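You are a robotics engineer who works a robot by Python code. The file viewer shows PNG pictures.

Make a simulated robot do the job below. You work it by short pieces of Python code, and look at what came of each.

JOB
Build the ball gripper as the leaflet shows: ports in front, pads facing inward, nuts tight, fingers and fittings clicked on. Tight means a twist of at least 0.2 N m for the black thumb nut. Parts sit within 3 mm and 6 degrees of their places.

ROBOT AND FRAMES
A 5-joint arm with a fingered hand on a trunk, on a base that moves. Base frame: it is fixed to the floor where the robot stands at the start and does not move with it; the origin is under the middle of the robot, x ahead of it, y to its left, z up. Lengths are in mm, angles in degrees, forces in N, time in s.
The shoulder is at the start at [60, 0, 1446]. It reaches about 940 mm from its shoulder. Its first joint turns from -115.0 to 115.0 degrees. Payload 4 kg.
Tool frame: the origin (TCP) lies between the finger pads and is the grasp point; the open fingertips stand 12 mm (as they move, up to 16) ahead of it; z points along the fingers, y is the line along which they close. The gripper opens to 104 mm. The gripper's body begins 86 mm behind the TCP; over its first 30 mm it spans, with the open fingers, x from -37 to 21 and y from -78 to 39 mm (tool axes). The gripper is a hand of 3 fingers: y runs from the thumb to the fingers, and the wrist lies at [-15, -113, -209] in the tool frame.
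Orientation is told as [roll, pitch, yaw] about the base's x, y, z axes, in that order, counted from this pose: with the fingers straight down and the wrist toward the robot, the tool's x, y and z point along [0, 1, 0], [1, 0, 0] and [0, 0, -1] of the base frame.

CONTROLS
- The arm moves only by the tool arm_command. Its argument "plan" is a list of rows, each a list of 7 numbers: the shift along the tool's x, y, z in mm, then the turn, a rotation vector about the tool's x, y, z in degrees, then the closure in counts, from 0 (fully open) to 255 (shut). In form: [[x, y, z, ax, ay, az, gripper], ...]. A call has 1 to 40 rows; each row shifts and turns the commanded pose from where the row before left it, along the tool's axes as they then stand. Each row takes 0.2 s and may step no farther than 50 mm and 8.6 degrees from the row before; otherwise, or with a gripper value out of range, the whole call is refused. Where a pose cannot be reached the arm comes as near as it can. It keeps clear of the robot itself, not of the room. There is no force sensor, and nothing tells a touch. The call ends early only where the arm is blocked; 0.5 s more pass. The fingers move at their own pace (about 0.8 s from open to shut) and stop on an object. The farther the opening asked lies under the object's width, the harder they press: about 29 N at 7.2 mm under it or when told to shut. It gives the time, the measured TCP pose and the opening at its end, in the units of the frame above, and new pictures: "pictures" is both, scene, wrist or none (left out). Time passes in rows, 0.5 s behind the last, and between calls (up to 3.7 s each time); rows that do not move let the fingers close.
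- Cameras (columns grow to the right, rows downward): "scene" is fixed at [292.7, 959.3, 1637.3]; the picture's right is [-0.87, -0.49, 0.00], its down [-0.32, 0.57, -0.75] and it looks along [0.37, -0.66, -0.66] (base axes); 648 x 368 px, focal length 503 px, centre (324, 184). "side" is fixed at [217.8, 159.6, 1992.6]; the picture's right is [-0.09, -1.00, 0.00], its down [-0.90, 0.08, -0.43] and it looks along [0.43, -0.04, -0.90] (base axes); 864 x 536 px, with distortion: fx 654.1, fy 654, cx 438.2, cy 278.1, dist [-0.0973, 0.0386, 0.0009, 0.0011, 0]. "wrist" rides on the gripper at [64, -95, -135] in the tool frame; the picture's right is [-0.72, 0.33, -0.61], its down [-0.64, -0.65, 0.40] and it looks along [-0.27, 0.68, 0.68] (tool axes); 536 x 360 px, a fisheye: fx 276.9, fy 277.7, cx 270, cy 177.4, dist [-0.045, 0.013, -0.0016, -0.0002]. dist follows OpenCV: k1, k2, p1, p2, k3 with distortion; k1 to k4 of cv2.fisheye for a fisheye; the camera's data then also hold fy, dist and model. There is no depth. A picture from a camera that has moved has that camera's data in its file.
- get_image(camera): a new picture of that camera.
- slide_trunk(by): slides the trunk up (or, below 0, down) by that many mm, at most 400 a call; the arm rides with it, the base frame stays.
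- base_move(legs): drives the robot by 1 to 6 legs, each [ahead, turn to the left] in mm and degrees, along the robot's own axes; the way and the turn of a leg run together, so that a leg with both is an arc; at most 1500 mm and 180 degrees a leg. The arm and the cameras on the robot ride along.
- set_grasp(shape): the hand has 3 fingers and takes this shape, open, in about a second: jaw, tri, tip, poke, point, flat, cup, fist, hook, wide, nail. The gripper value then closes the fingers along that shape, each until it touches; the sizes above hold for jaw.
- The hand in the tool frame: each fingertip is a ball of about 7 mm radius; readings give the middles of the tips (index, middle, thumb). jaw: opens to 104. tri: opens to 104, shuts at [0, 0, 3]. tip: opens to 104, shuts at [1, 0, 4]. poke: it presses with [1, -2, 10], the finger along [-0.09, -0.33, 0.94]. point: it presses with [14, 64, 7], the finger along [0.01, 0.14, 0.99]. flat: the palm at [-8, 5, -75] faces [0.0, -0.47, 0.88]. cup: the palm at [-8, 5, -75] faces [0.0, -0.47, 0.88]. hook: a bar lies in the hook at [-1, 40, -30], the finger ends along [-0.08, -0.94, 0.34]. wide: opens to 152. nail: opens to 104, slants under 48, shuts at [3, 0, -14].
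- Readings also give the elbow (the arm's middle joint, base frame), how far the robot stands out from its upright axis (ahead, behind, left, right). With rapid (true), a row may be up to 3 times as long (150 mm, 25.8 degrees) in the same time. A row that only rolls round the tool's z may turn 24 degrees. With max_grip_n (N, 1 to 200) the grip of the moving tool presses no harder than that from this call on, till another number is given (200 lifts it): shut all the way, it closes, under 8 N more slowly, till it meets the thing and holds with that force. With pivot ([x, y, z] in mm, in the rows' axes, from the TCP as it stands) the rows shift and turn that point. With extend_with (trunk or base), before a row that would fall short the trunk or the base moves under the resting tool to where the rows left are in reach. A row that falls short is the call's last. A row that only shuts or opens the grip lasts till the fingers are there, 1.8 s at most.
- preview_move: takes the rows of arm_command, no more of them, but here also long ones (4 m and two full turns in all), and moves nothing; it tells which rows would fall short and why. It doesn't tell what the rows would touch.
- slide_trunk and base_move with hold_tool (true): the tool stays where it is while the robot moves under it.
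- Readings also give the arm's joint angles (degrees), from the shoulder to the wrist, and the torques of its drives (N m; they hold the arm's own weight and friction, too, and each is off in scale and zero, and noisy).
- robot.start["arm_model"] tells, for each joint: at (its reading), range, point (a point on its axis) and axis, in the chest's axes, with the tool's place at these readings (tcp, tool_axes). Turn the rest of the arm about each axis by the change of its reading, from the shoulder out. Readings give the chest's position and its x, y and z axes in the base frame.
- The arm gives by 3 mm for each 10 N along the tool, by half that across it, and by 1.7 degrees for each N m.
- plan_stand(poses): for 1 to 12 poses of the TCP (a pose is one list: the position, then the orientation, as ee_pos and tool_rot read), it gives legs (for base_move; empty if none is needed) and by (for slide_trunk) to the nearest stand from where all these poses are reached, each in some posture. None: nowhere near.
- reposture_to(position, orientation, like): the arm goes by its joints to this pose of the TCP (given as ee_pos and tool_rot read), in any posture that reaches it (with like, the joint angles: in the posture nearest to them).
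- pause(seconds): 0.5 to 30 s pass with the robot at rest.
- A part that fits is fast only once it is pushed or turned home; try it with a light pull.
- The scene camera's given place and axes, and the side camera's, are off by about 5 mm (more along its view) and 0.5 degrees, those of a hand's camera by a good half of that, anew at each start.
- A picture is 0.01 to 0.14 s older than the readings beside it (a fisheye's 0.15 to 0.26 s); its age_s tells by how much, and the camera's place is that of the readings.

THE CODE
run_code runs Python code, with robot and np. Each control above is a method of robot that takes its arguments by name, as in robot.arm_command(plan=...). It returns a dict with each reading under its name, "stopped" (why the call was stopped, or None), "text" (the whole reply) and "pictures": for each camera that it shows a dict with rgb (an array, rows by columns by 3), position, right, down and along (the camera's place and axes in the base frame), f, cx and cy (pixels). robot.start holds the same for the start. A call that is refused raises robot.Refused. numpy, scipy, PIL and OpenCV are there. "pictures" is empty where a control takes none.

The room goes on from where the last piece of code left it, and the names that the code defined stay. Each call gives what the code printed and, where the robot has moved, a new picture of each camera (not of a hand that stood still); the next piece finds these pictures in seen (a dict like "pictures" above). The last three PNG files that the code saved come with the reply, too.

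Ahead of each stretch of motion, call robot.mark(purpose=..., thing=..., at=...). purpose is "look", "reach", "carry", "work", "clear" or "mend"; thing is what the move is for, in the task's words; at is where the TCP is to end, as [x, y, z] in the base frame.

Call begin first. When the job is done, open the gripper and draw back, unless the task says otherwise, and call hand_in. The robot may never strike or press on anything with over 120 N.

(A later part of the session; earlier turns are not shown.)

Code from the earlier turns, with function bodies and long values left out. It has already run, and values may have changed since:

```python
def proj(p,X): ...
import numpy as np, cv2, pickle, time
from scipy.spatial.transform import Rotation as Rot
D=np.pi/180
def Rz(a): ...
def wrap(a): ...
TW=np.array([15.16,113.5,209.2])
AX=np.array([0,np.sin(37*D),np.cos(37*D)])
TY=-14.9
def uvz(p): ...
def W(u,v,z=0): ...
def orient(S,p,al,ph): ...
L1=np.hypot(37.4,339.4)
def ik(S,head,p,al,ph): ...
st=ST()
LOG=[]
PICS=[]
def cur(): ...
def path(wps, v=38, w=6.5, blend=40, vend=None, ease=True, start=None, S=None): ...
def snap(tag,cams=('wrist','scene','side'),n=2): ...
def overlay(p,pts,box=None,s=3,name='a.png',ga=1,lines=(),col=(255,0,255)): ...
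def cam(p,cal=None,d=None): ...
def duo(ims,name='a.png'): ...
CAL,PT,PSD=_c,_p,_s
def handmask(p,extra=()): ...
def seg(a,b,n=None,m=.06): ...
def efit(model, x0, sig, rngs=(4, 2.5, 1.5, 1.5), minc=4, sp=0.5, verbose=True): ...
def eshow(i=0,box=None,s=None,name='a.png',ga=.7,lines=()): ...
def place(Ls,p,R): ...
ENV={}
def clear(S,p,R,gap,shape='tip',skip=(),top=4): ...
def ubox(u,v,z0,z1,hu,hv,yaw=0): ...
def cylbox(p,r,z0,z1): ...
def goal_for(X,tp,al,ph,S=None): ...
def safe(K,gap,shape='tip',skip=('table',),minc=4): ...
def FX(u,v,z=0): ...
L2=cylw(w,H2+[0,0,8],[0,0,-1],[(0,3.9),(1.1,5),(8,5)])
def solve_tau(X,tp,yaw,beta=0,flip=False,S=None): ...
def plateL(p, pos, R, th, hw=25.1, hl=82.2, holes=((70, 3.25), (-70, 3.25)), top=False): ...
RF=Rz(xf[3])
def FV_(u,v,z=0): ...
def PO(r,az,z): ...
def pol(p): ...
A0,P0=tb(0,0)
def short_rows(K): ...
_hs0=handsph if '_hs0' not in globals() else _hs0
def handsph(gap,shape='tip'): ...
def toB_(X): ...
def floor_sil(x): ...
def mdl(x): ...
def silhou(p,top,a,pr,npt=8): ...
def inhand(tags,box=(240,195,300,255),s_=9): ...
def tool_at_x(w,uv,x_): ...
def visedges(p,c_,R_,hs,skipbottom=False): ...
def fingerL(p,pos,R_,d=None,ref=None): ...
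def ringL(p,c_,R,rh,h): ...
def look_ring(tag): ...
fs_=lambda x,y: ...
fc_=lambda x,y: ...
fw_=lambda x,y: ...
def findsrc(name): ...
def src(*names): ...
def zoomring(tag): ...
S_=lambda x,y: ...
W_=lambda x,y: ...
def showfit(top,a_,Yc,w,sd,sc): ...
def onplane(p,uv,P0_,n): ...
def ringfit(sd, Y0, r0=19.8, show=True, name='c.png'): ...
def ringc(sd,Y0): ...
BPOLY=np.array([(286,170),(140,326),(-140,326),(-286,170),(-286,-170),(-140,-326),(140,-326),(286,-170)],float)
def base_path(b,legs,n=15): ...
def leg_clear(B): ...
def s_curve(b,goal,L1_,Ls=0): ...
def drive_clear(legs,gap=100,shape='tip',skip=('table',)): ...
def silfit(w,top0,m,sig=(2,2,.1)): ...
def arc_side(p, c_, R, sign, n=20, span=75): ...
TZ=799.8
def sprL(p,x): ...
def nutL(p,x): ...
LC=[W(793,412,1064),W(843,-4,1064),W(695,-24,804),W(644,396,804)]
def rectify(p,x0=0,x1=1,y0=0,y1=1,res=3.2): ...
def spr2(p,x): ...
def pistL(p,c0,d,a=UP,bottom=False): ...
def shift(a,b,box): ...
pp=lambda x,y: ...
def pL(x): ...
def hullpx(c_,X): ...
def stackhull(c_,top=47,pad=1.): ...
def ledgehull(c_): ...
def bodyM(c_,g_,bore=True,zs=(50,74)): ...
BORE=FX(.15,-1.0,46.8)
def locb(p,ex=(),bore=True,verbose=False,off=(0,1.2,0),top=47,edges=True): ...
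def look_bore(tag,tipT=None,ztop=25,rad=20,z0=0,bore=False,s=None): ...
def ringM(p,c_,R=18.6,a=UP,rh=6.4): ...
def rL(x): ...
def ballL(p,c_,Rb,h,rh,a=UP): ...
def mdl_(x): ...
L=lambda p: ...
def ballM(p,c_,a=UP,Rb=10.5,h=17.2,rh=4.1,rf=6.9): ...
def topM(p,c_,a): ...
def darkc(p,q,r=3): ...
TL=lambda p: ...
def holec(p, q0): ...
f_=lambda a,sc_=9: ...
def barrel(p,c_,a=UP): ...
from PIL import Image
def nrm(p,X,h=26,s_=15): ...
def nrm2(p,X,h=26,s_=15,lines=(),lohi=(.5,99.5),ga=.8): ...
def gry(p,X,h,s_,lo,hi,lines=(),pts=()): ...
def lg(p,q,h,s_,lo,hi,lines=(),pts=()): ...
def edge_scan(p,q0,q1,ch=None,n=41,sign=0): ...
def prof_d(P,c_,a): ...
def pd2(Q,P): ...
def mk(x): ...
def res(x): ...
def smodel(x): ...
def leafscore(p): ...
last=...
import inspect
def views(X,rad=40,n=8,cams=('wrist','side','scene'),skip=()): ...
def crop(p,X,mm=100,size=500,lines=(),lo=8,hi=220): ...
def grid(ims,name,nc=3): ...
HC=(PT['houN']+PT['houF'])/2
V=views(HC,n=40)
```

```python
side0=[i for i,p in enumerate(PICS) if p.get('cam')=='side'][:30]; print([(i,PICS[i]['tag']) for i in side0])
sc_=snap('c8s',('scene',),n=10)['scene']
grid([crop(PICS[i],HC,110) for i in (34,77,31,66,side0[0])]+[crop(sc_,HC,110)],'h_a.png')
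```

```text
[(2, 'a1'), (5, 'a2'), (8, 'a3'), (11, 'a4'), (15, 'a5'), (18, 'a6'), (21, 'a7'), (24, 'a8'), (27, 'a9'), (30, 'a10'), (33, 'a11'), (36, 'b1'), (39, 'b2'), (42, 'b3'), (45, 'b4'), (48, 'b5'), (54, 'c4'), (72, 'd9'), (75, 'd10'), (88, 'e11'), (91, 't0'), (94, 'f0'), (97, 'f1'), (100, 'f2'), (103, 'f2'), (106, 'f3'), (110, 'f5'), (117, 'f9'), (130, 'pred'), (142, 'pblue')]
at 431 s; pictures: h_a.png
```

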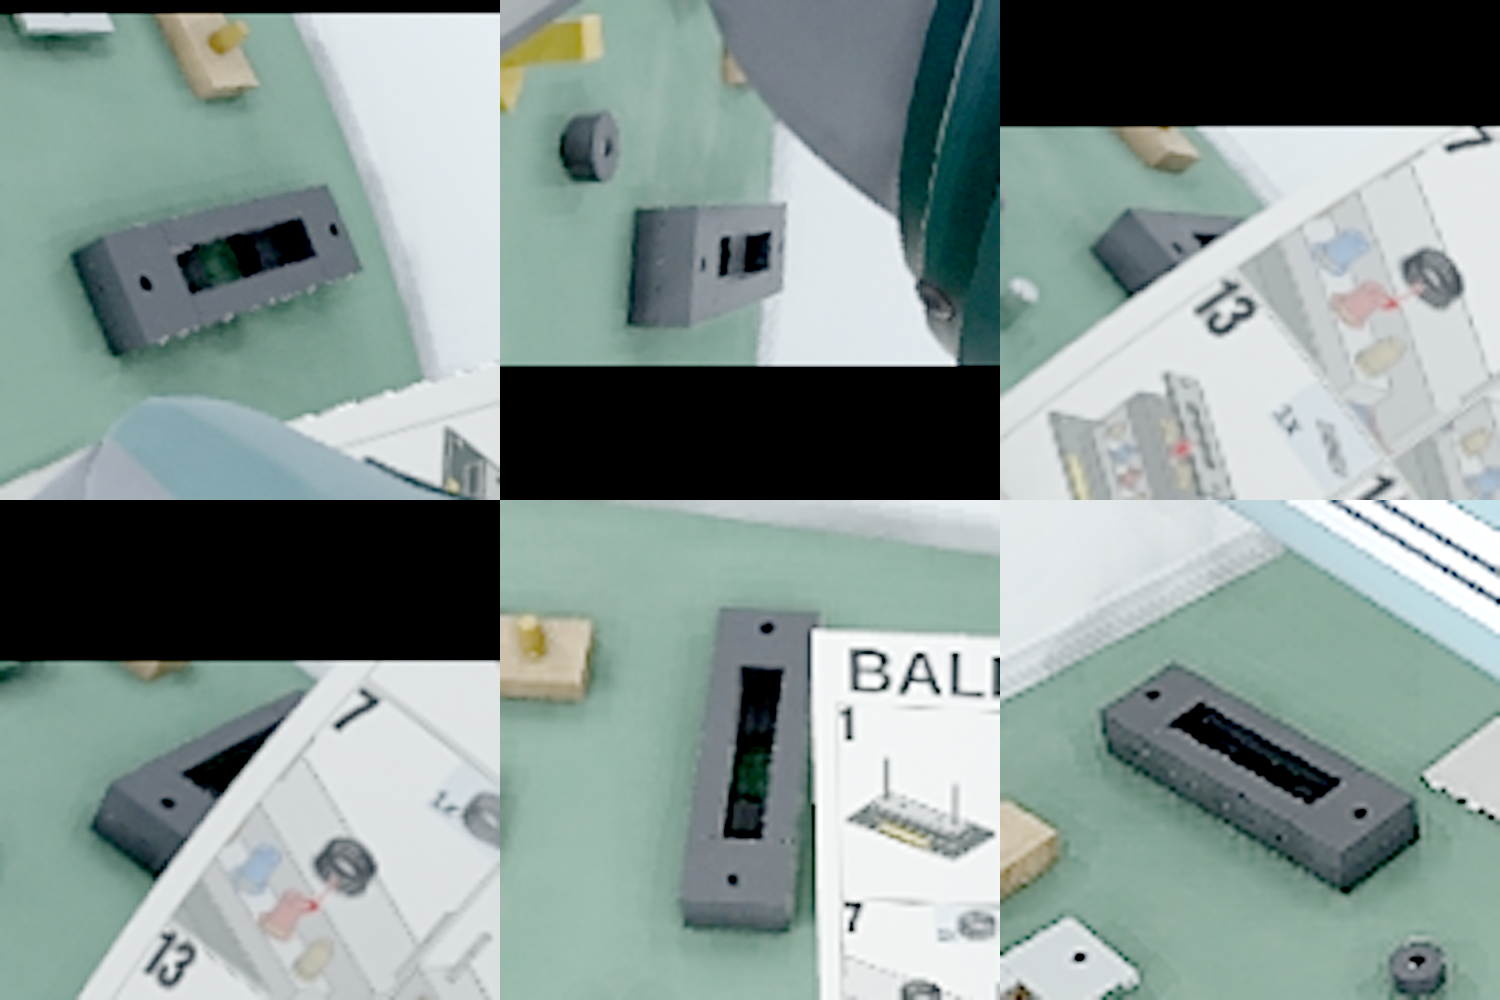

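```python
print('scene cam pt',views(W(36,1002,1637),n=6,cams=('wrist','side')))
print('floor under',views(W(36,1002,0),n=6,cams=('wrist','side')))
print('floor left',views(W(500,1300,0),n=10,cams=('wrist',)))
print('crate',views(W(900,1500,100),n=10,cams=('wrist',)))
def ortho(p,u0=-500,u1=1300,v0=500,v1=2000,z=0,res=.5):
    c_=cam(p); U,V_=np.meshgrid(np.arange(u1,u0,-1/res),np.arange(v1,v0,-1/res),indexing='ij')
    P=np.stack([U,V_,np.full_like(U,z)],-1).reshape(-1,3)@Rz(TY).T
    q=proj(c_,P); bad=((P-c_['position'])@c_['along'])<.3*np.linalg.norm(P-c_['position'],axis=1); q[bad]=-10
    q=q.reshape(*U.shape,2).astype(np.float32); im=cv2.remap(np.asarray(p['rgb']).astype(np.uint8),q[...,0],q[...,1],cv2.INTER_LINEAR)
    for u in range(int(np.ceil(u0/200))*200,u1,200):
        y=int((u1-u)*res); cv2.line(im,(0,y),(im.shape[1],y),(255,255,0),1); cv2.putText(im,str(u),(2,y-2),0,.45,(255,255,0),1)
    for v in range(int(np.ceil(v0/200))*200,v1,200):
        x=int((v1-v)*res); cv2.line(im,(x,0),(x,im.shape[0]),(255,255,0),1); cv2.putText(im,str(v),(x+2,12),0,.45,(255,255,0),1)
    return im
duo([ortho(PICS[2]),ortho(sc_)],'fl_a.png')
Image.fromarray(np.asarray(PICS[2]['rgb']).astype(np.uint8)).resize((1296,804),Image.LANCZOS).save('fl_b.png')
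```

```text
scene cam pt []
floor under [(0.24, 77, 'e2', 'wrist'), (0.23, 78, 'e3', 'wrist'), (0.23, 76, 'e1', 'wrist'), (0.2, 34, 'b1', 'wrist')]
floor left [(0.25, 272, 't7', 'wrist'), (0.25, 269, 't6', 'wrist'), (0.25, 266, 't5', 'wrist'), (0.25, 263, 't4', 'wrist'), (0.25, 260, 't4', 'wrist'), (0.25, 257, 't3', 'wrist'), (0.25, 256, 't3', 'wrist'), (0.25, 253, 't2', 'wrist'), (0.24, 250, 't1', 'wrist'), (0.22, 77, 'e2', 'wrist')]
crate [(0.24, 156, 'qsilL', 'wrist'), (0.24, 153, 'psilL', 'wrist'), (0.24, 143, 'qblue', 'wrist'), (0.24, 140, 'pblue', 'wrist'), (0.23, 272, 't7', 'wrist'), (0.23, 269, 't6', 'wrist'), (0.23, 266, 't5', 'wrist'), (0.23, 263, 't4', 'wrist'), (0.23, 260, 't4', 'wrist'), (0.23, 257, 't3', 'wrist')]
at 431 s; pictures: fl_a.png, fl_b.png
```

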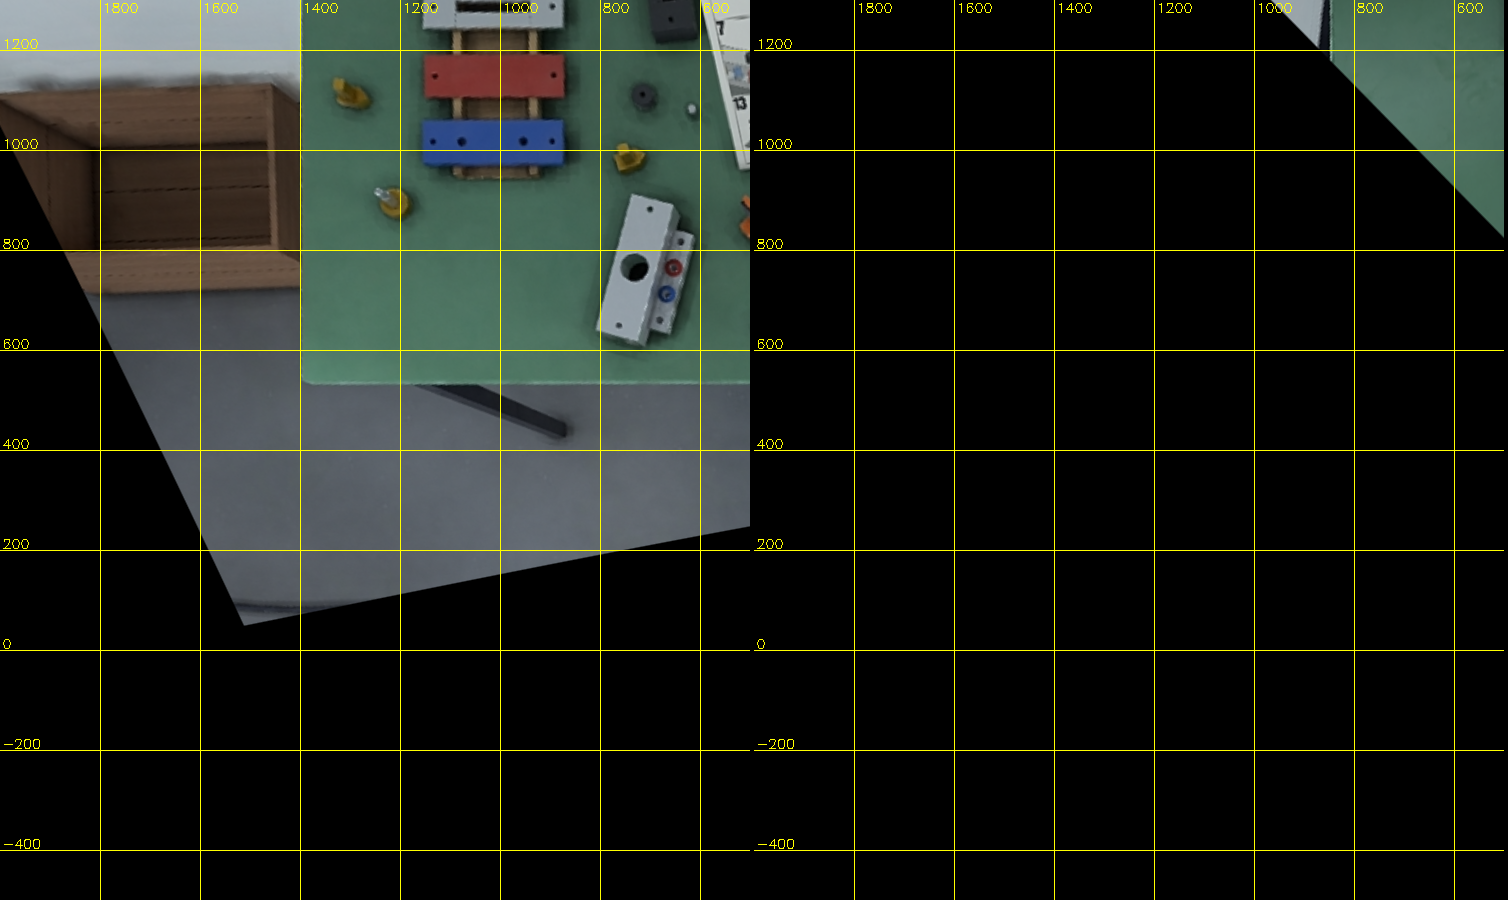

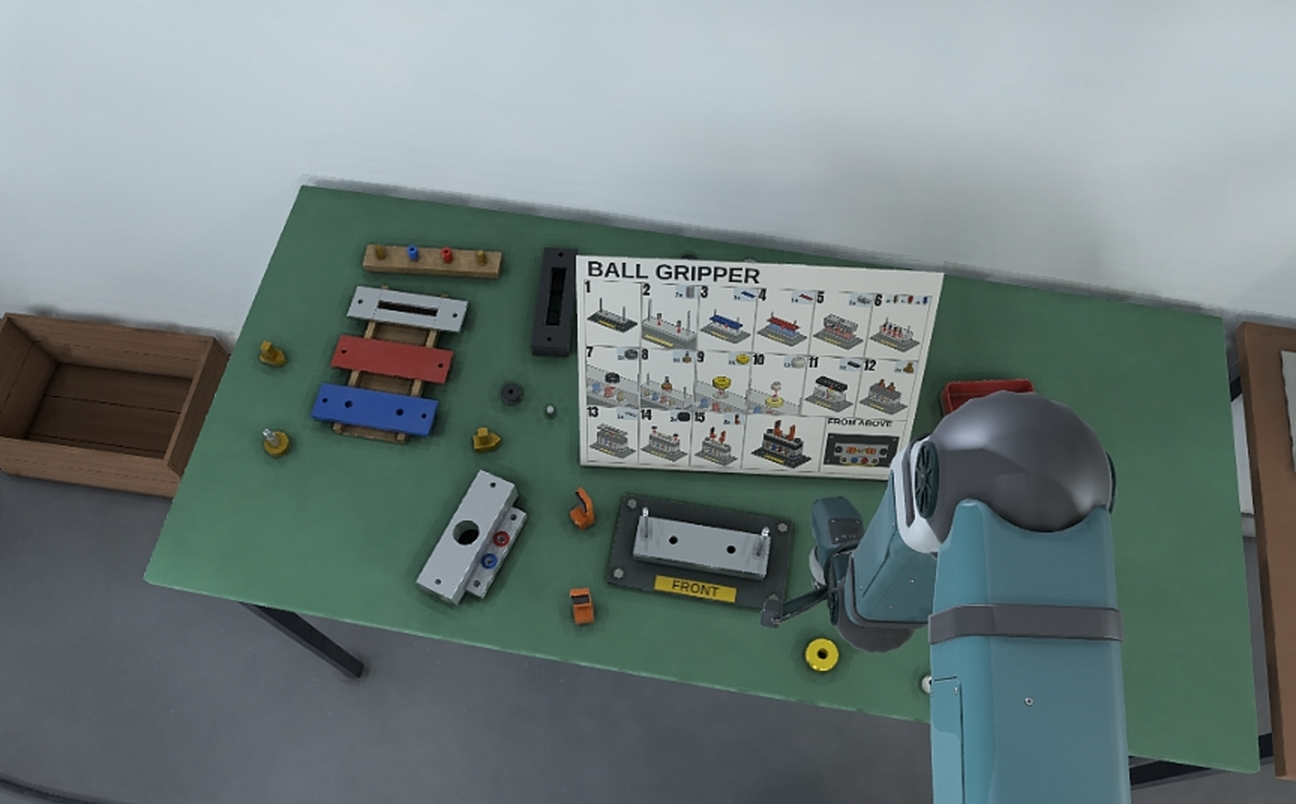

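```python
def up2(p,k=1.45): 
    im=np.asarray(p['rgb'],np.float32); im=255*(np.clip(im/255,0,1))**.7
    return cv2.resize(im,None,fx=k,fy=k,interpolation=cv2.INTER_CUBIC).clip(0,255).astype(np.uint8)
grid([up2(PICS[i]) for i in (272,77,156,34)],'fl_c.png',2)
duo([ortho(PICS[272],-700,1200,400,2200,res=.4),ortho(PICS[77],-700,1200,400,2200,res=.4)],'fl_d.png')
print(views(W(90,1400,0),n=10,cams=('wrist',)),views(W(-200,900,0),n=10,cams=('wrist',)))
```

```text
[(0.22, 272, 't7', 'wrist'), (0.22, 269, 't6', 'wrist'), (0.22, 266, 't5', 'wrist'), (0.22, 263, 't4', 'wrist'), (0.22, 260, 't4', 'wrist'), (0.22, 257, 't3', 'wrist'), (0.22, 256, 't3', 'wrist'), (0.22, 253, 't2', 'wrist'), (0.22, 250, 't1', 'wrist'), (0.2, 78, 'e3', 'wrist')] []
at 431 s; pictures: fl_c.png, fl_d.png
```

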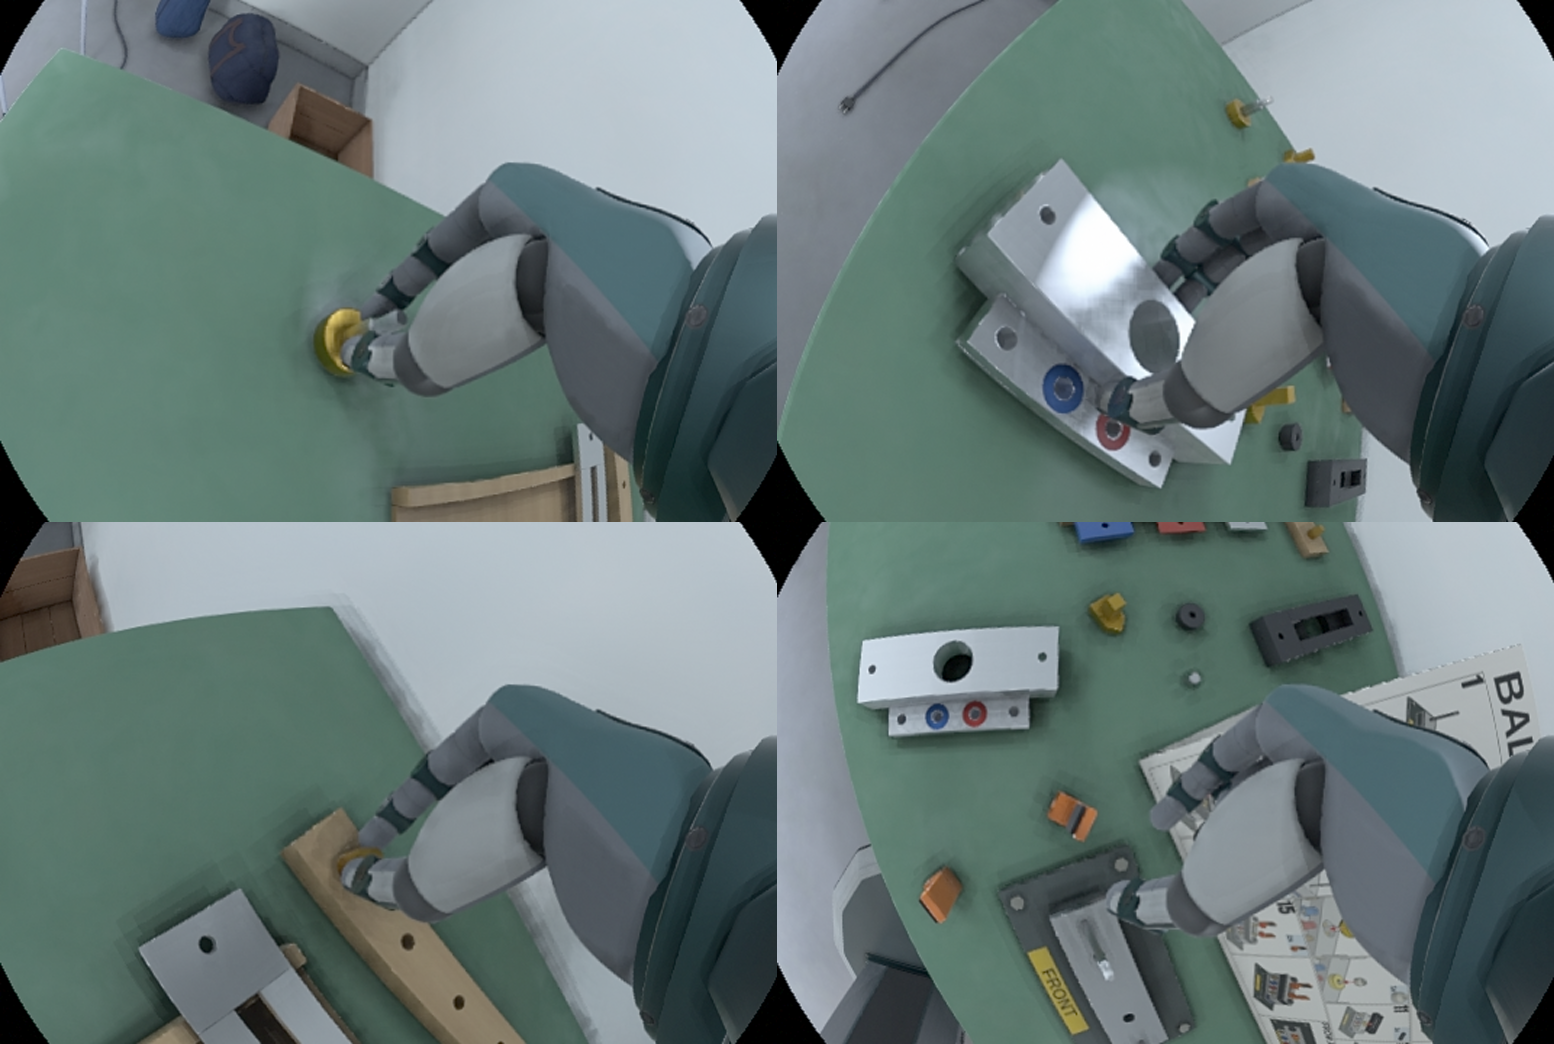

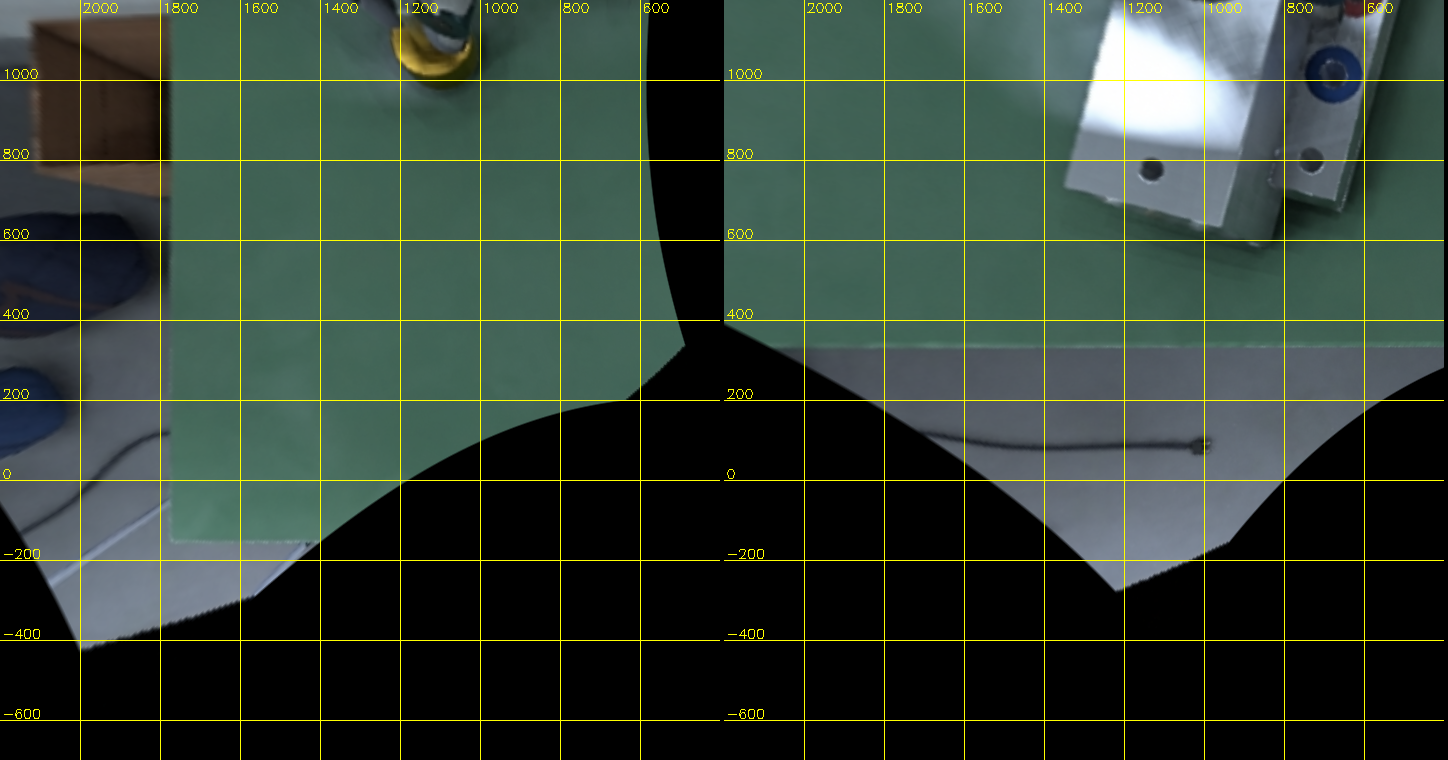

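```python
def houL(p,pos,R,d):
    # pos: middle of top face; local y = long axis
    hw,hl,th,sw,sl=d
    return plateL(p,pos,R,th,hw=hw,hl=hl)+[seg([-sw,-sl,0],[-sw,sl,0],24),seg([sw,-sl,0],[sw,sl,0],24),seg([-sw,-sl,0],[sw,-sl,0],6),seg([-sw,sl,0],[sw,sl,0],6)]
cams_=[cam(PICS[34]),cam(PICS[2]),cam(sc_),cam(PICS[77])]
def hm(x,cams_=cams_):
    pos=W(x[0],x[1],TZ+x[5]); R=Rz(TY+x[2]-90); M=[]
    for i,p in enumerate(cams_):
        off=FV_(*x[8+3*i:11+3*i])
        M.append((p,place(houL(p,pos,R,[x[3],x[4],x[5],x[6],x[7]]),pos+off,R),MK[i]))
    return M
leafpoly=lambda p:proj(p,np.vstack([seg(LC[i],LC[(i+1)%4],20,m=0) for i in range(4)]))
MK=[handmask(p,[leafpoly(p)] if i==1 else []) for i,p in enumerate(cams_)]
x=efit(hm,np.r_[880,480,5.8,25,82,27.8,10,48,np.zeros(12)],np.r_[3,3,1.5,.5,.5,1,1.5,3,[1.2]*12],rngs=(3,2,1.5,1.2))
HX=x.copy()
duo([eshow(i,name=None,ga=.5) for i in (0,2)],'h_b.png'); duo([eshow(i,name=None,ga=.5) for i in (1,3)],'h_c.png')
c_=cam(sc_); overlay(c_,[],(170,130,380,260),6,'h_d.png',.7,[np.vstack([LC,LC[:1]])])
import collections
T_=collections.defaultdict(dict)
for r in LOG: T_[r['shape']][int(round(r['finger_gap']/4))*4]=np.array(r['fingertips']).round(1).tolist()
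for k in T_:
    print(k)
    for g_ in sorted(T_[k]): print('  ',g_,T_[k][g_])
```

```text
efit [879.72 479.3    6.28  24.85  81.94  27.27  10.3   47.78  -0.37   0.04  -1.58  -0.78   0.03   0.51   0.06   0.66  -0.56   1.04  -0.83  -2.58] sd [0.76 0.6  0.05 0.06 0.18 0.21 0.08 0.23 0.75 0.61 0.58 0.8  0.64 1.02 0.86 0.72 0.81 0.93 0.61 0.37] n 948 med|e| 0.13
jaw
   28 [[6.1, 13.2, 2.2], [-10.9, 12.5, 0.7], [-0.7, -23.6, 2.1]]
   36 [[5.5, 26.2, 4.1], [-11.3, 27.5, 4.0], [-0.5, -32.0, 2.2]]
   40 [[7.3, 27.4, 3.4], [-11.3, 27.5, 3.6], [-1.2, -32.3, 2.5]]
   44 [[5.8, 26.9, 4.3], [-11.9, 26.9, 4.1], [0.7, -31.9, 3.5]]
   60 [[6.3, 39.5, 5.3], [-11.0, 35.8, 3.4], [-0.4, -30.0, 2.9]]
   64 [[5.7, 41.2, 3.1], [-10.9, 40.9, 3.6], [-0.2, -42.2, 3.1]]
   68 [[5.8, 39.6, 3.5], [-11.3, 40.6, 3.5], [0.2, -41.8, 3.1]]
   100 [[5.3, 59.0, 2.7], [-11.1, 58.7, 4.1], [-0.1, -58.9, 1.7]]
   104 [[6.6, 58.2, 2.4], [-11.2, 59.3, 4.5], [-0.4, -58.9, 2.2]]
tip
   0 [[1.5, 4.3, 3.7], [-9.2, -4.5, -48.4], [0.2, -9.3, 3.3]]
   4 [[0.7, 9.9, 5.8], [-9.7, -2.0, -58.0], [-0.3, -11.5, 1.8]]
   8 [[1.8, 10.9, 3.8], [-8.2, -3.0, -58.5], [-0.1, -11.5, 2.8]]
   12 [[1.1, 8.9, 3.6], [-8.6, -2.8, -57.1], [0.0, -14.7, 2.1]]
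   16 [[0.9, 12.6, 2.8], [-8.5, -2.5, -59.4], [4.8, -13.7, 2.9]]
   20 [[0.3, 16.8, 3.9], [-8.6, -3.8, -48.7], [0.1, -19.0, 2.4]]
   24 [[-0.3, 20.8, 4.2], [-9.6, -3.9, -50.1], [0.1, -20.5, 3.5]]
   28 [[-0.3, 18.8, 4.1], [-7.6, -1.5, -57.5], [-1.3, -19.7, 3.4]]
   32 [[-0.2, 24.2, 3.5], [-7.8, -2.7, -46.5], [-0.1, -24.5, 2.6]]
   36 [[-0.2, 24.2, 3.5], [-8.5, -3.1, -52.0], [0.2, -25.7, 2.0]]
   40 [[0.5, 27.8, 4.4], [-8.9, -3.8, -46.9], [0.3, -29.3, 2.4]]
   44 [[0.5, 28.9, 3.6], [-8.6, -3.7, -48.0], [0.8, -27.5, 2.0]]
   48 [[0.3, 30.8, 3.9], [-9.7, -3.7, -47.4], [-0.4, -31.8, 3.4]]
   52 [[0.4, 33.7, 3.9], [-8.6, -3.6, -48.3], [0.3, -35.6, 2.0]]
   96 [[0.3, 54.3, 4.7], [-9.9, -3.8, -47.1], [0.5, -58.7, 1.4]]
   100 [[0.6, 58.8, 2.0], [-9.9, -3.8, -47.1], [-0.3, -58.9, 1.1]]
   104 [[1.0, 58.1, 2.8], [-9.1, -4.2, -41.9], [-0.4, -58.9, 2.2]]
nail
   8 [[4.3, 6.2, -14.1], [-8.3, -3.3, -54.1], [2.3, -17.0, -15.6]]
   16 [[3.6, 14.3, -14.6], [-9.7, -3.5, -46.7], [3.0, -15.8, -15.3]]
   20 [[3.8, 18.5, -13.3], [-9.9, -3.8, -47.1], [2.7, -18.3, -14.6]]
   24 [[3.8, 18.5, -13.3], [-8.6, -4.4, -47.6], [2.5, -19.7, -15.0]]
   28 [[2.4, 20.3, -14.3], [-9.7, -3.5, -46.7], [2.9, -21.0, -14.8]]
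   40 [[0.8, 27.1, -13.7], [-9.7, -3.5, -46.7], [0.2, -27.8, -15.2]]
   92 [[0.5, 57.8, 1.5], [-9.7, -3.5, -46.7], [-0.2, -59.4, 2.1]]
tri
   8 [[9.0, 9.0, 2.3], [-8.5, 10.8, 4.3], [1.1, -15.0, 3.4]]
   12 [[9.0, 9.0, 2.3], [-8.5, 10.8, 4.3], [1.1, -15.0, 3.4]]
   16 [[8.6, 10.1, 3.3], [-7.4, 13.4, 3.6], [-0.3, -18.6, 2.7]]
   32 [[8.1, 21.8, 3.9], [-8.8, 22.9, 4.0], [-0.4, -23.4, 2.4]]
   36 [[8.0, 24.5, 4.0], [-8.5, 24.7, 4.5], [-0.1, -26.7, 2.8]]
   92 [[8.3, 56.2, 4.4], [-8.7, 51.8, 4.0], [-0.1, -57.6, 1.8]]
at 431 s; pictures: h_b.png, h_c.png, h_d.png
```

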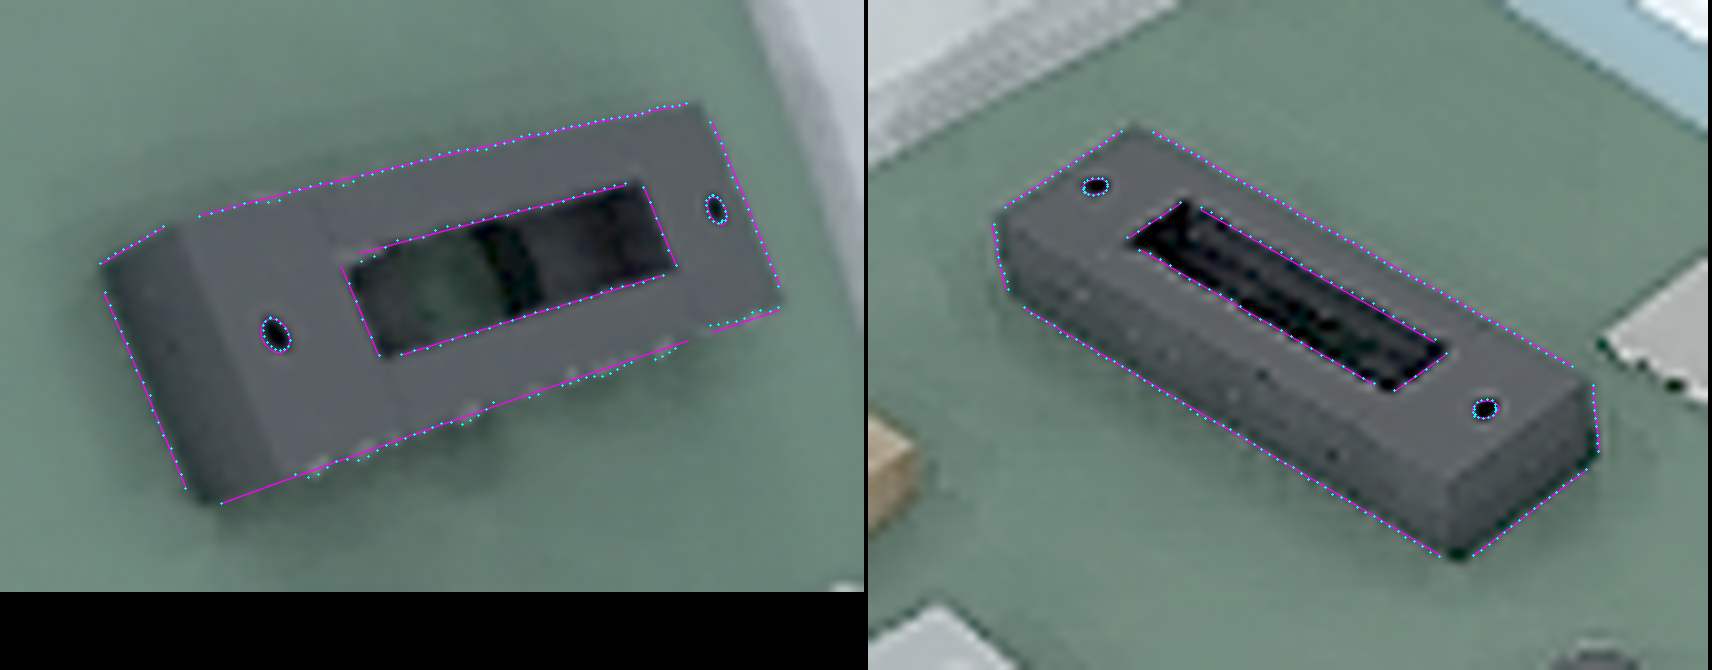

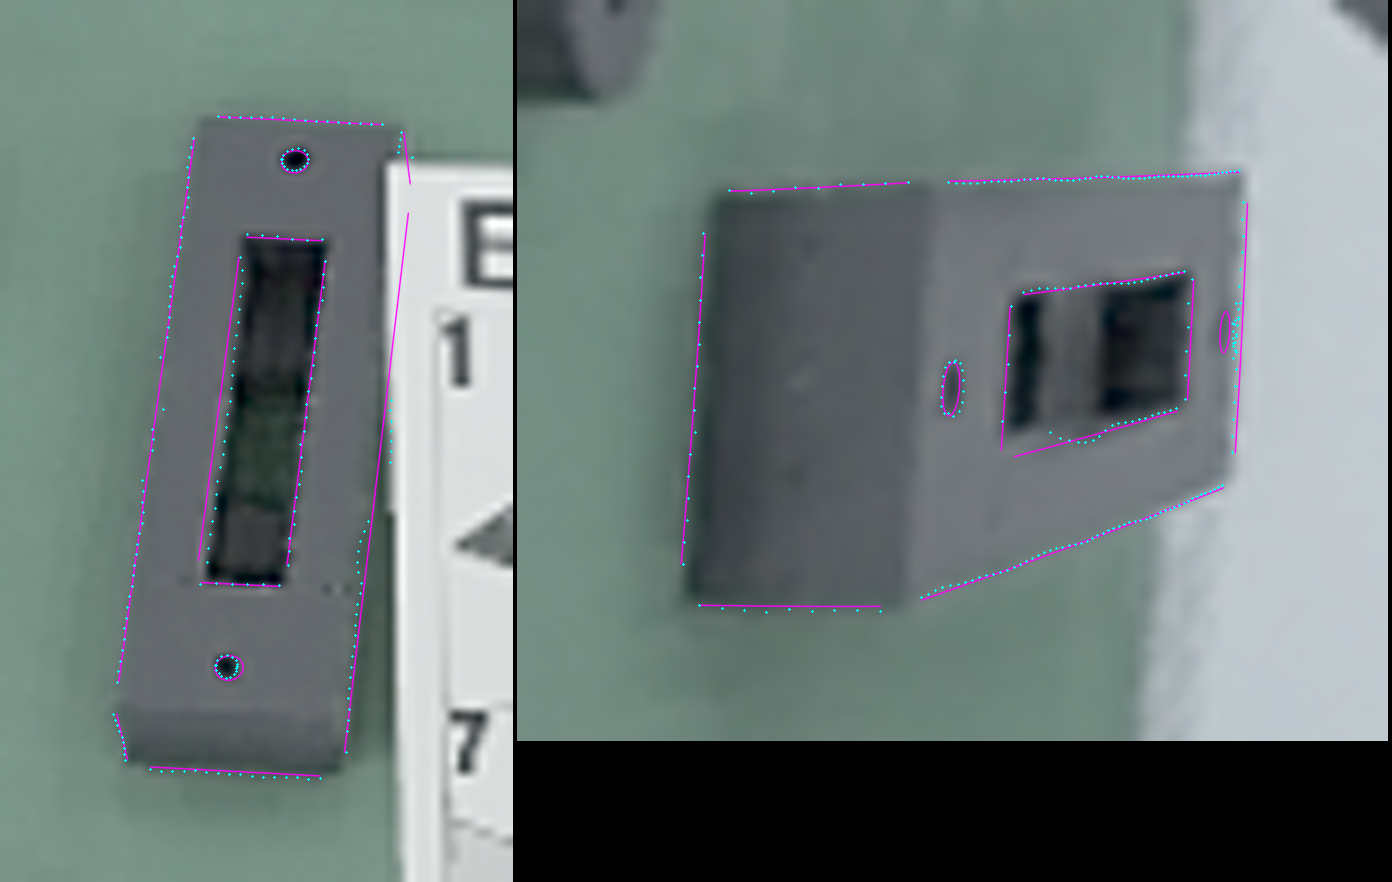

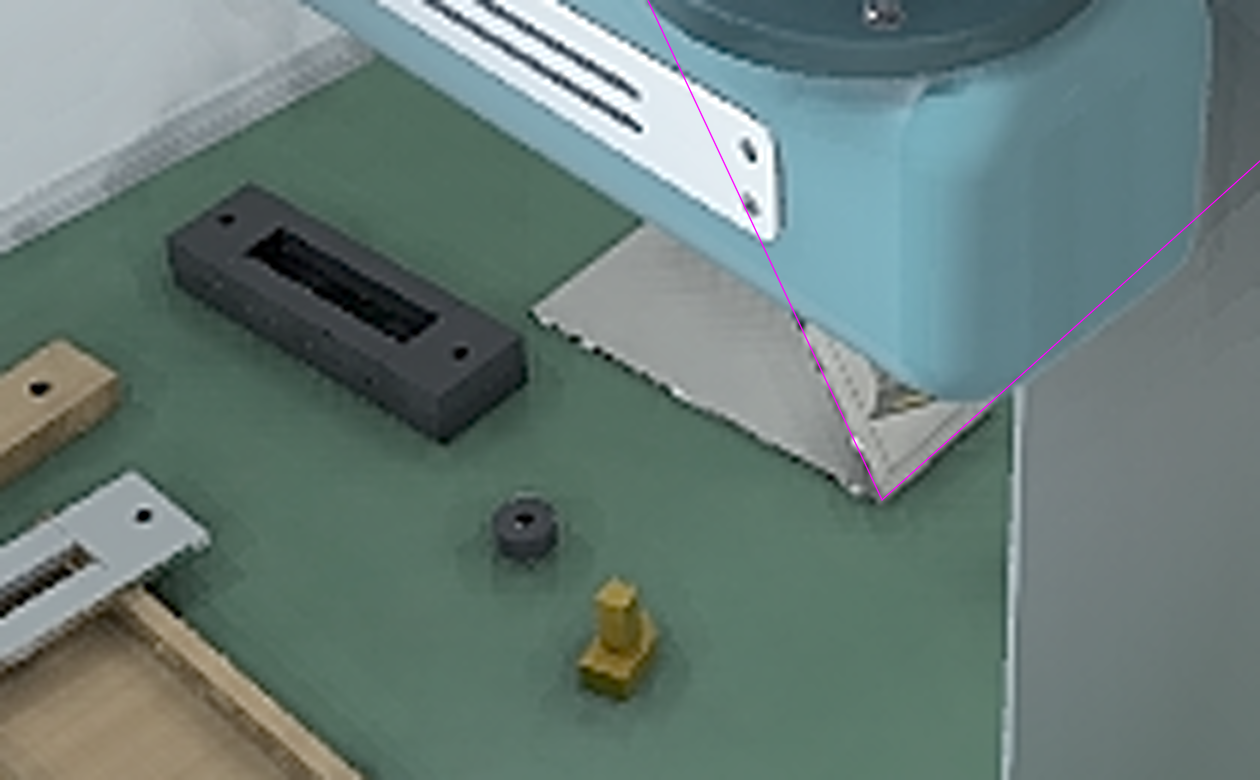

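```python
HP=W(HX[0],HX[1],TZ+27.5); HR=Rz(TY+HX[2]-90); HD=[24.9,82,27.5,10.3,47.8]
print(HR@[0,1,0])
def hl_(P,i): return np.array(P,float)@HR.T+HP+FV_(*HX[8+3*i:11+3*i])
ims=[]
for i in (0,1):
    p=cams_[i]; L=[]
    for dz in (-13,-17): L+=[hl_(seg([-10,48,dz],[10,48,dz],4,m=0),i)]
    L+=[hl_(seg([-10,20,-27.5],[10,20,-27.5],4,m=0),i),hl_(seg([-10,20,-15],[10,20,-15],4,m=0),i),hl_(seg([-10,-20,-15],[10,-20,-15],4,m=0),i)]
    ims+=[crop(p,HP,55,520,(),4,80),crop(p,HP,55,520,L,4,80)]
grid(ims,'h_e.png',2)
for nm in ('sl1','sl2'):
    X=PT[nm]-[0,0,20]; print(nm,views(X,n=14))
```

```text
[ 0.99 -0.15  0.  ]
sl1 [(1.45, 64, 'd2', 'wrist'), (1.34, 63, 'd1', 'wrist'), (1.19, 50, 'c2', 'wrist'), (1.18, 51, 'c3', 'wrist'), (1.02, 49, 'c1', 'wrist'), (0.69, 65, 'd3', 'wrist'), (0.51, 77, 'e2', 'wrist'), (0.46, 350, 'c8s', 'scene'), (0.46, 336, 'c3', 'scene'), (0.46, 333, 'c2b', 'scene'), (0.46, 329, 'c1', 'scene'), (0.46, 326, 'v11', 'scene'), (0.46, 323, 'v10', 'scene'), (0.46, 321, 'v9', 'scene')]
sl2 [(1.76, 37, 'b2', 'wrist'), (1.02, 50, 'c2', 'wrist'), (1.01, 51, 'c3', 'wrist'), (0.94, 77, 'e2', 'wrist'), (0.91, 49, 'c1', 'wrist'), (0.8, 34, 'b1', 'wrist'), (0.72, 73, 'd10', 'wrist'), (0.72, 70, 'd9', 'wrist'), (0.72, 19, 'a7', 'wrist'), (0.71, 60, 'c9', 'wrist'), (0.71, 16, 'a6', 'wrist'), (0.7, 69, 'd7', 'wrist'), (0.7, 68, 'd6', 'wrist'), (0.7, 59, 'c8', 'wrist')]
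at 431 s; pictures: h_e.png
```

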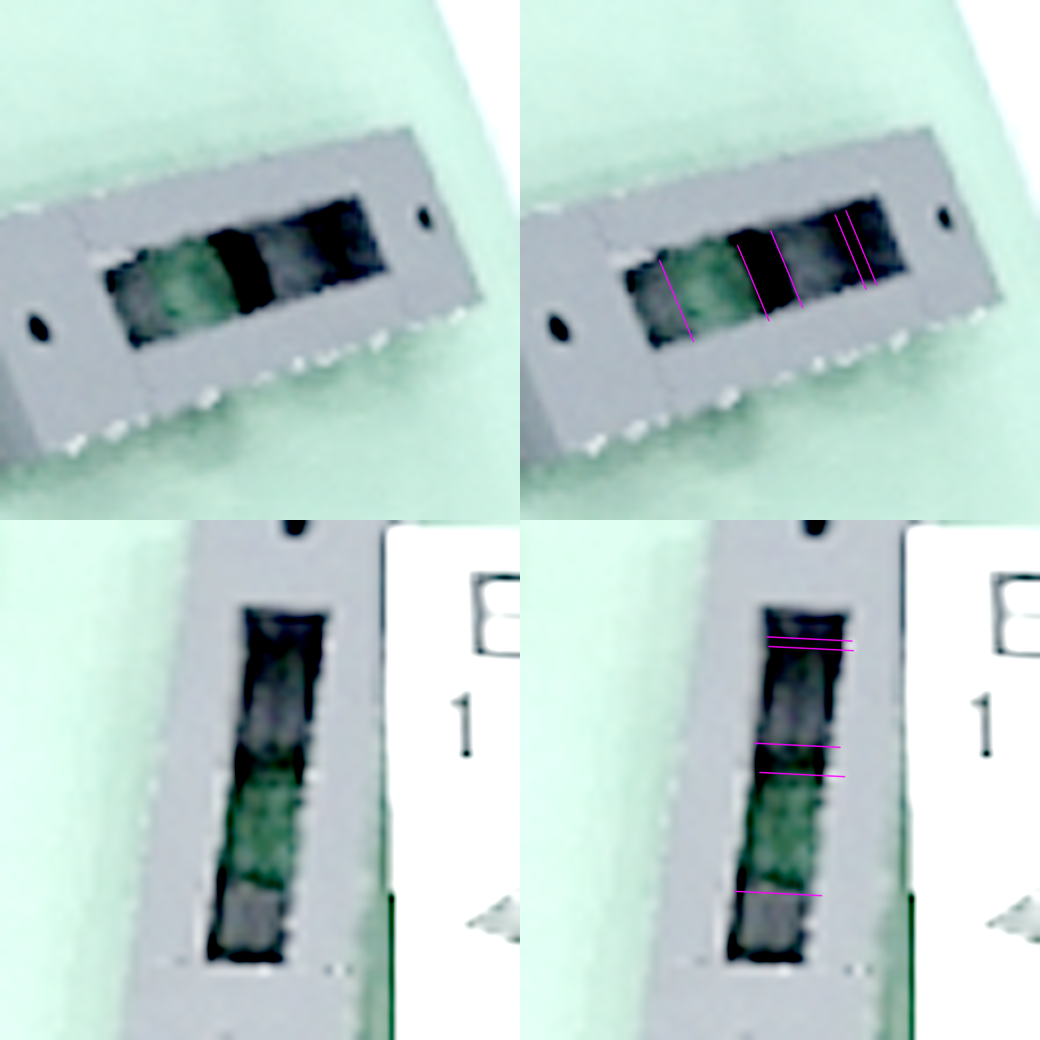

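```python
X1=PT['sl1']-[0,0,20]; X2=PT['sl2']-[0,0,20]
grid([crop(PICS[i],X1,32,380,(),10,200) for i in (64,63,50,2)]+[crop(PICS[i],X2,32,380,(),10,200) for i in (37,50,77,34)]+[crop(sc_,X1,32,380),crop(sc_,X2,32,380),crop(PICS[2],X2,32,380),crop(PICS[49],X2,32,380)],'sl_a.png',4)
```

```text
at 431 s; pictures: sl_a.png
```

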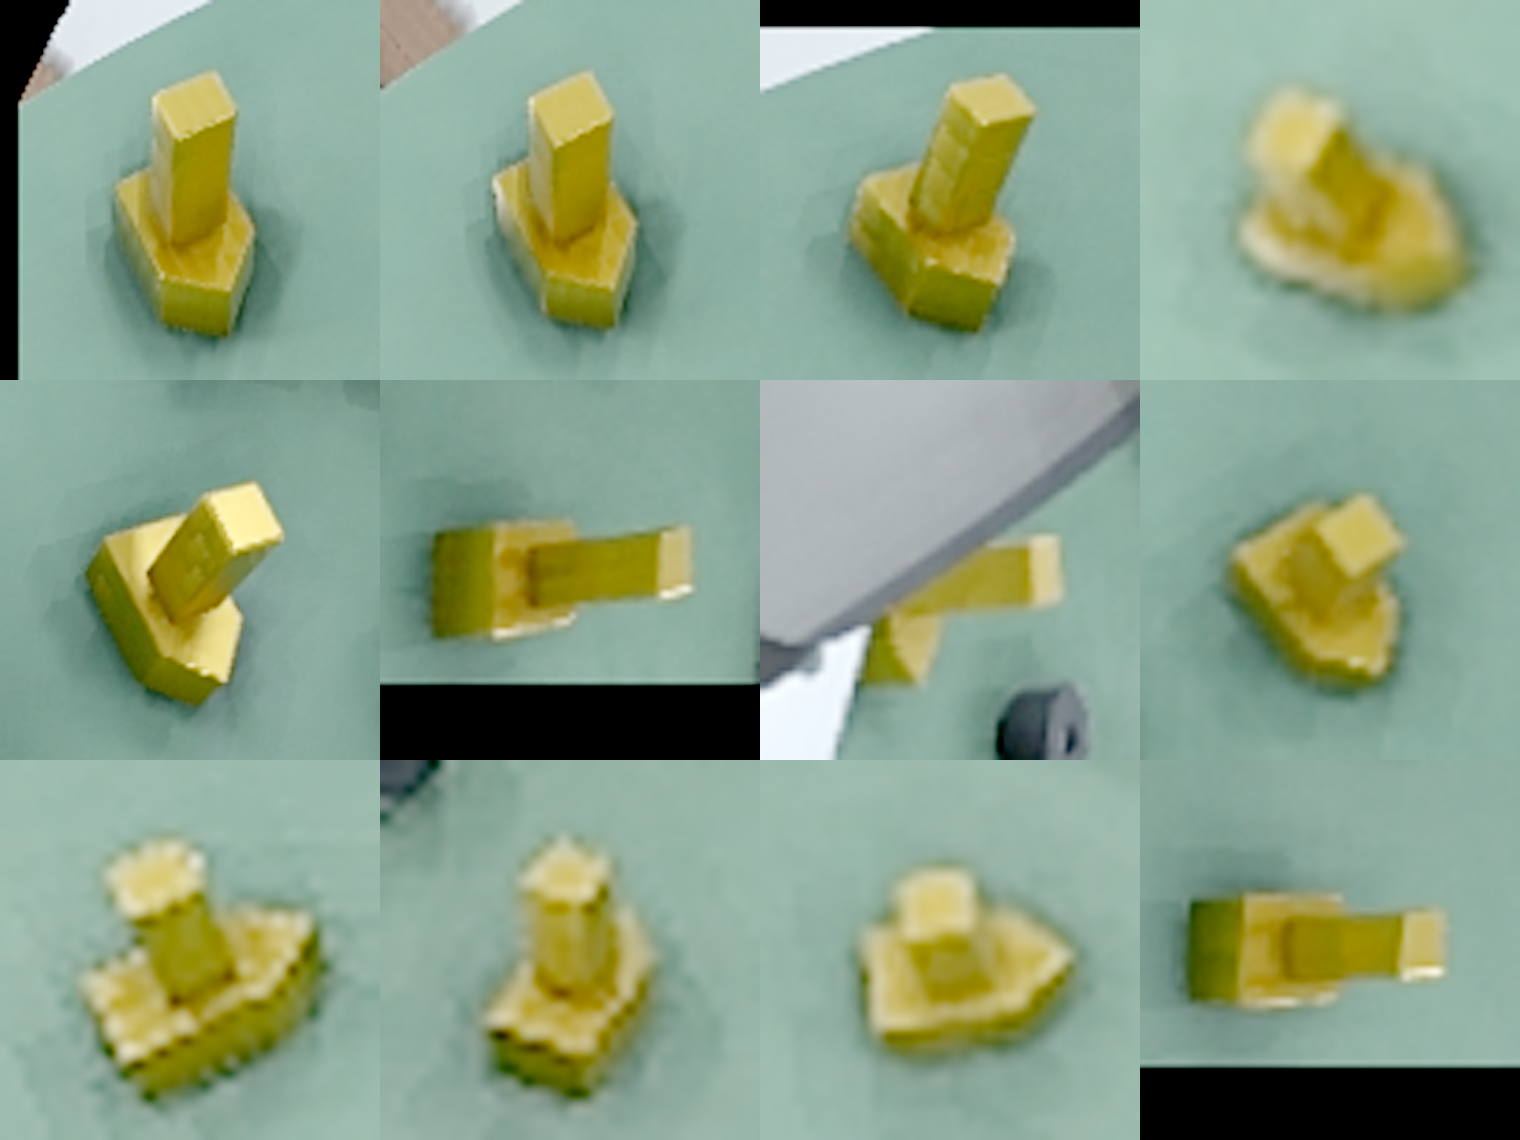

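```python
src('yaw_of','alph_from_up','toF','FX','FV_')
HELD=None
def hou_grip(pos,yaw,beta=6.5,S=None):
    # pos: top centre, yaw: table angle of the long axis (toward the gripped end)
    R=Rz(TY+yaw-90); X=pos+R@[0,64.9,-8.75]
    gl,a,p_,t=solve_tau(X,[0,-.6,3.3],TY+yaw,beta,S=S); Rt=orient(st.S if S is None else S,gl,a,p_)[0]
    return gl,a,p_,t,(Rt.T@(pos-gl),Rt.T@R)
far=HP+HR@[0,80,0]
RFH=RF@Rz(180)   # gripped end to the right
def hpos(yaw): return far-Rz(TY+yaw-90)@[0,80,0]
for yw in (6.3,-5,-10,-12,-14,-16):
    gl,a,p_,t,hd=hou_grip(hpos(yw),yw)
    g2=goal_for(FX(0,0,125),hd[0],a,p_); R2=orient(st.S,g2,a,p_)[0]
    print(yw,uvz(gl).round(1),np.round([a,p_,t],1),'rot err',(Rot.from_matrix(RFH.T@R2@hd[1]).as_rotvec()/D).round(1),clear(st.S,gl,orient(st.S,gl,a,p_)[0],36,'tri',('table',),2)[0],clear(st.S,g2,R2,36,'tri',('table',),2)[0])
print(np.degrees(np.arctan2(RF[1,0],RF[0,0]))-TY)
```

```text
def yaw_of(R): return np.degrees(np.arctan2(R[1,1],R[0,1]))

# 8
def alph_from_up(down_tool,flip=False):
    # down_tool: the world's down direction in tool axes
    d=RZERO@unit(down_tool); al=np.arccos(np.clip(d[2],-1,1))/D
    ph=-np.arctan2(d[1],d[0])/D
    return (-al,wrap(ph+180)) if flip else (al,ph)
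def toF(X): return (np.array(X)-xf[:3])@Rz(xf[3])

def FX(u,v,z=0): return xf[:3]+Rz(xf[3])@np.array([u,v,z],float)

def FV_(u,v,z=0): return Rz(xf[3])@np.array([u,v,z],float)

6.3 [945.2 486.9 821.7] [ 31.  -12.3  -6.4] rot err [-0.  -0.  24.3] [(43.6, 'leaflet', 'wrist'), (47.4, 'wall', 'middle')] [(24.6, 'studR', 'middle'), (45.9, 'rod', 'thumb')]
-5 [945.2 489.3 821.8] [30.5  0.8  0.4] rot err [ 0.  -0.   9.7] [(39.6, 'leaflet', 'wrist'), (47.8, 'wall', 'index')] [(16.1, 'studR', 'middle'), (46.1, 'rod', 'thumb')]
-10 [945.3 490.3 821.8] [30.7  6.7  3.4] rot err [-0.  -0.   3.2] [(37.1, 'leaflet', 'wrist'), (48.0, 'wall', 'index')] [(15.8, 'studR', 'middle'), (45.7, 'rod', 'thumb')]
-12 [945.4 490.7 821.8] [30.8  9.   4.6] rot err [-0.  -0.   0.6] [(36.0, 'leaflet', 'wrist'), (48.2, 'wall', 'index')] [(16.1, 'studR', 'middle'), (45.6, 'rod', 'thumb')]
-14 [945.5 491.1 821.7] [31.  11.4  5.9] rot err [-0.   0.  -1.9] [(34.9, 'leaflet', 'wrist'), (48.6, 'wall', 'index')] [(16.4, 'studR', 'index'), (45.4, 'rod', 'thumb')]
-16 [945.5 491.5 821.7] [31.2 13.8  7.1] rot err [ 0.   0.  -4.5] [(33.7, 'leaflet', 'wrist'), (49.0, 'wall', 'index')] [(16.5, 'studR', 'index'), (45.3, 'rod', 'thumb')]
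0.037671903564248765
at 431 s; pictures: none, as the robot has not moved
```

```python
ENV['ball']=cylbox(BORE,10.5,BORE[2],BORE[2]+28.5)
ENV['housing']=(HP-[0,0,13.75],HR,np.array([25,82,13.75]))
ENV['cover']=ubox(829.5,684,800,820,25,82); ENV['holder']=ubox(920,675,800,822,17,100); ENV['rack']=ubox(760,684,800,823,125,50)
def thumb_pose(Xth,yaw,beta,yth=-58.5):
    return solve_tau(Xth,[0,yth,2.1],TY+yaw,beta)
TH0=HP+HR@[0,-22,-6]
g0,a0_,p0_,t0=thumb_pose(TH0,1.0,1.5); print(uvz(g0),a0_,p0_,t0)
hovH=g0+[0,0,26]
k=cur()
wps=[(st.cp+[0,0,40],38,0),(W(600,258,950),38,0),(PO(212,-48,948),38,0),(PO(210,-30,946),38,0),(PO(228,-6,940),38,0),(W(830,492,900),a0_,p0_),(hovH+[0,0,14],a0_,p0_),(hovH,a0_,p0_)]
K=path(wps,v=38,w=6.5,blend=28)
az=np.array([pol(k_[:3]) for k_ in K]); i0=int(np.argmax(az[:,1]>-12)); print(len(K),i0)
safe(K[1:i0+1],30,'tri'); safe(K[i0:i0+3],70,'tri');  safe(K[i0+2:],104,'tri')
print(short_rows(K))
```

```text
[916.38 478.08 821.86] 35.757258359259126 -7.95308521449686 -4.639150666378235
20 11
clear [(15.6, 'leaflet', 'middle', 8), (26.9, 'studL', 'thumb', 1), (28.1, 'ball', 'middle', 0), (30.3, 'rod', 'middle', 0)] reach 333 n 11 OK (array([ 15.,  79., 135., -88.,  -0.]), array([ 77.,  89., 141., -72.,   0.]))
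clear [(27.6, 'leaflet', 'middle', 0), (82.2, 'housing', 'index', 2), (83.7, 'sl2', 'thumb', 1), (94.7, 'nut1', 'thumb', 2)] reach 352 n 3 OK (array([  8.,  84., 132., -85.,  -3.]), array([ 15.,  88., 139., -72.,  -0.]))
clear [(9.1, 'housing', 'thumb', 6), (14.8, 'leaflet', 'wrist', 6), (58.3, 'wall', 'middle', 6), (76.9, 'sl2', 'thumb', 0)] reach 503 n 7 OK (array([  6.,  82., 100., -72.,  -8.]), array([  8.,  88., 132., -44.,  -3.]))
([], 'every row is in reach')
at 431 s; pictures: scene, wrist, side
```

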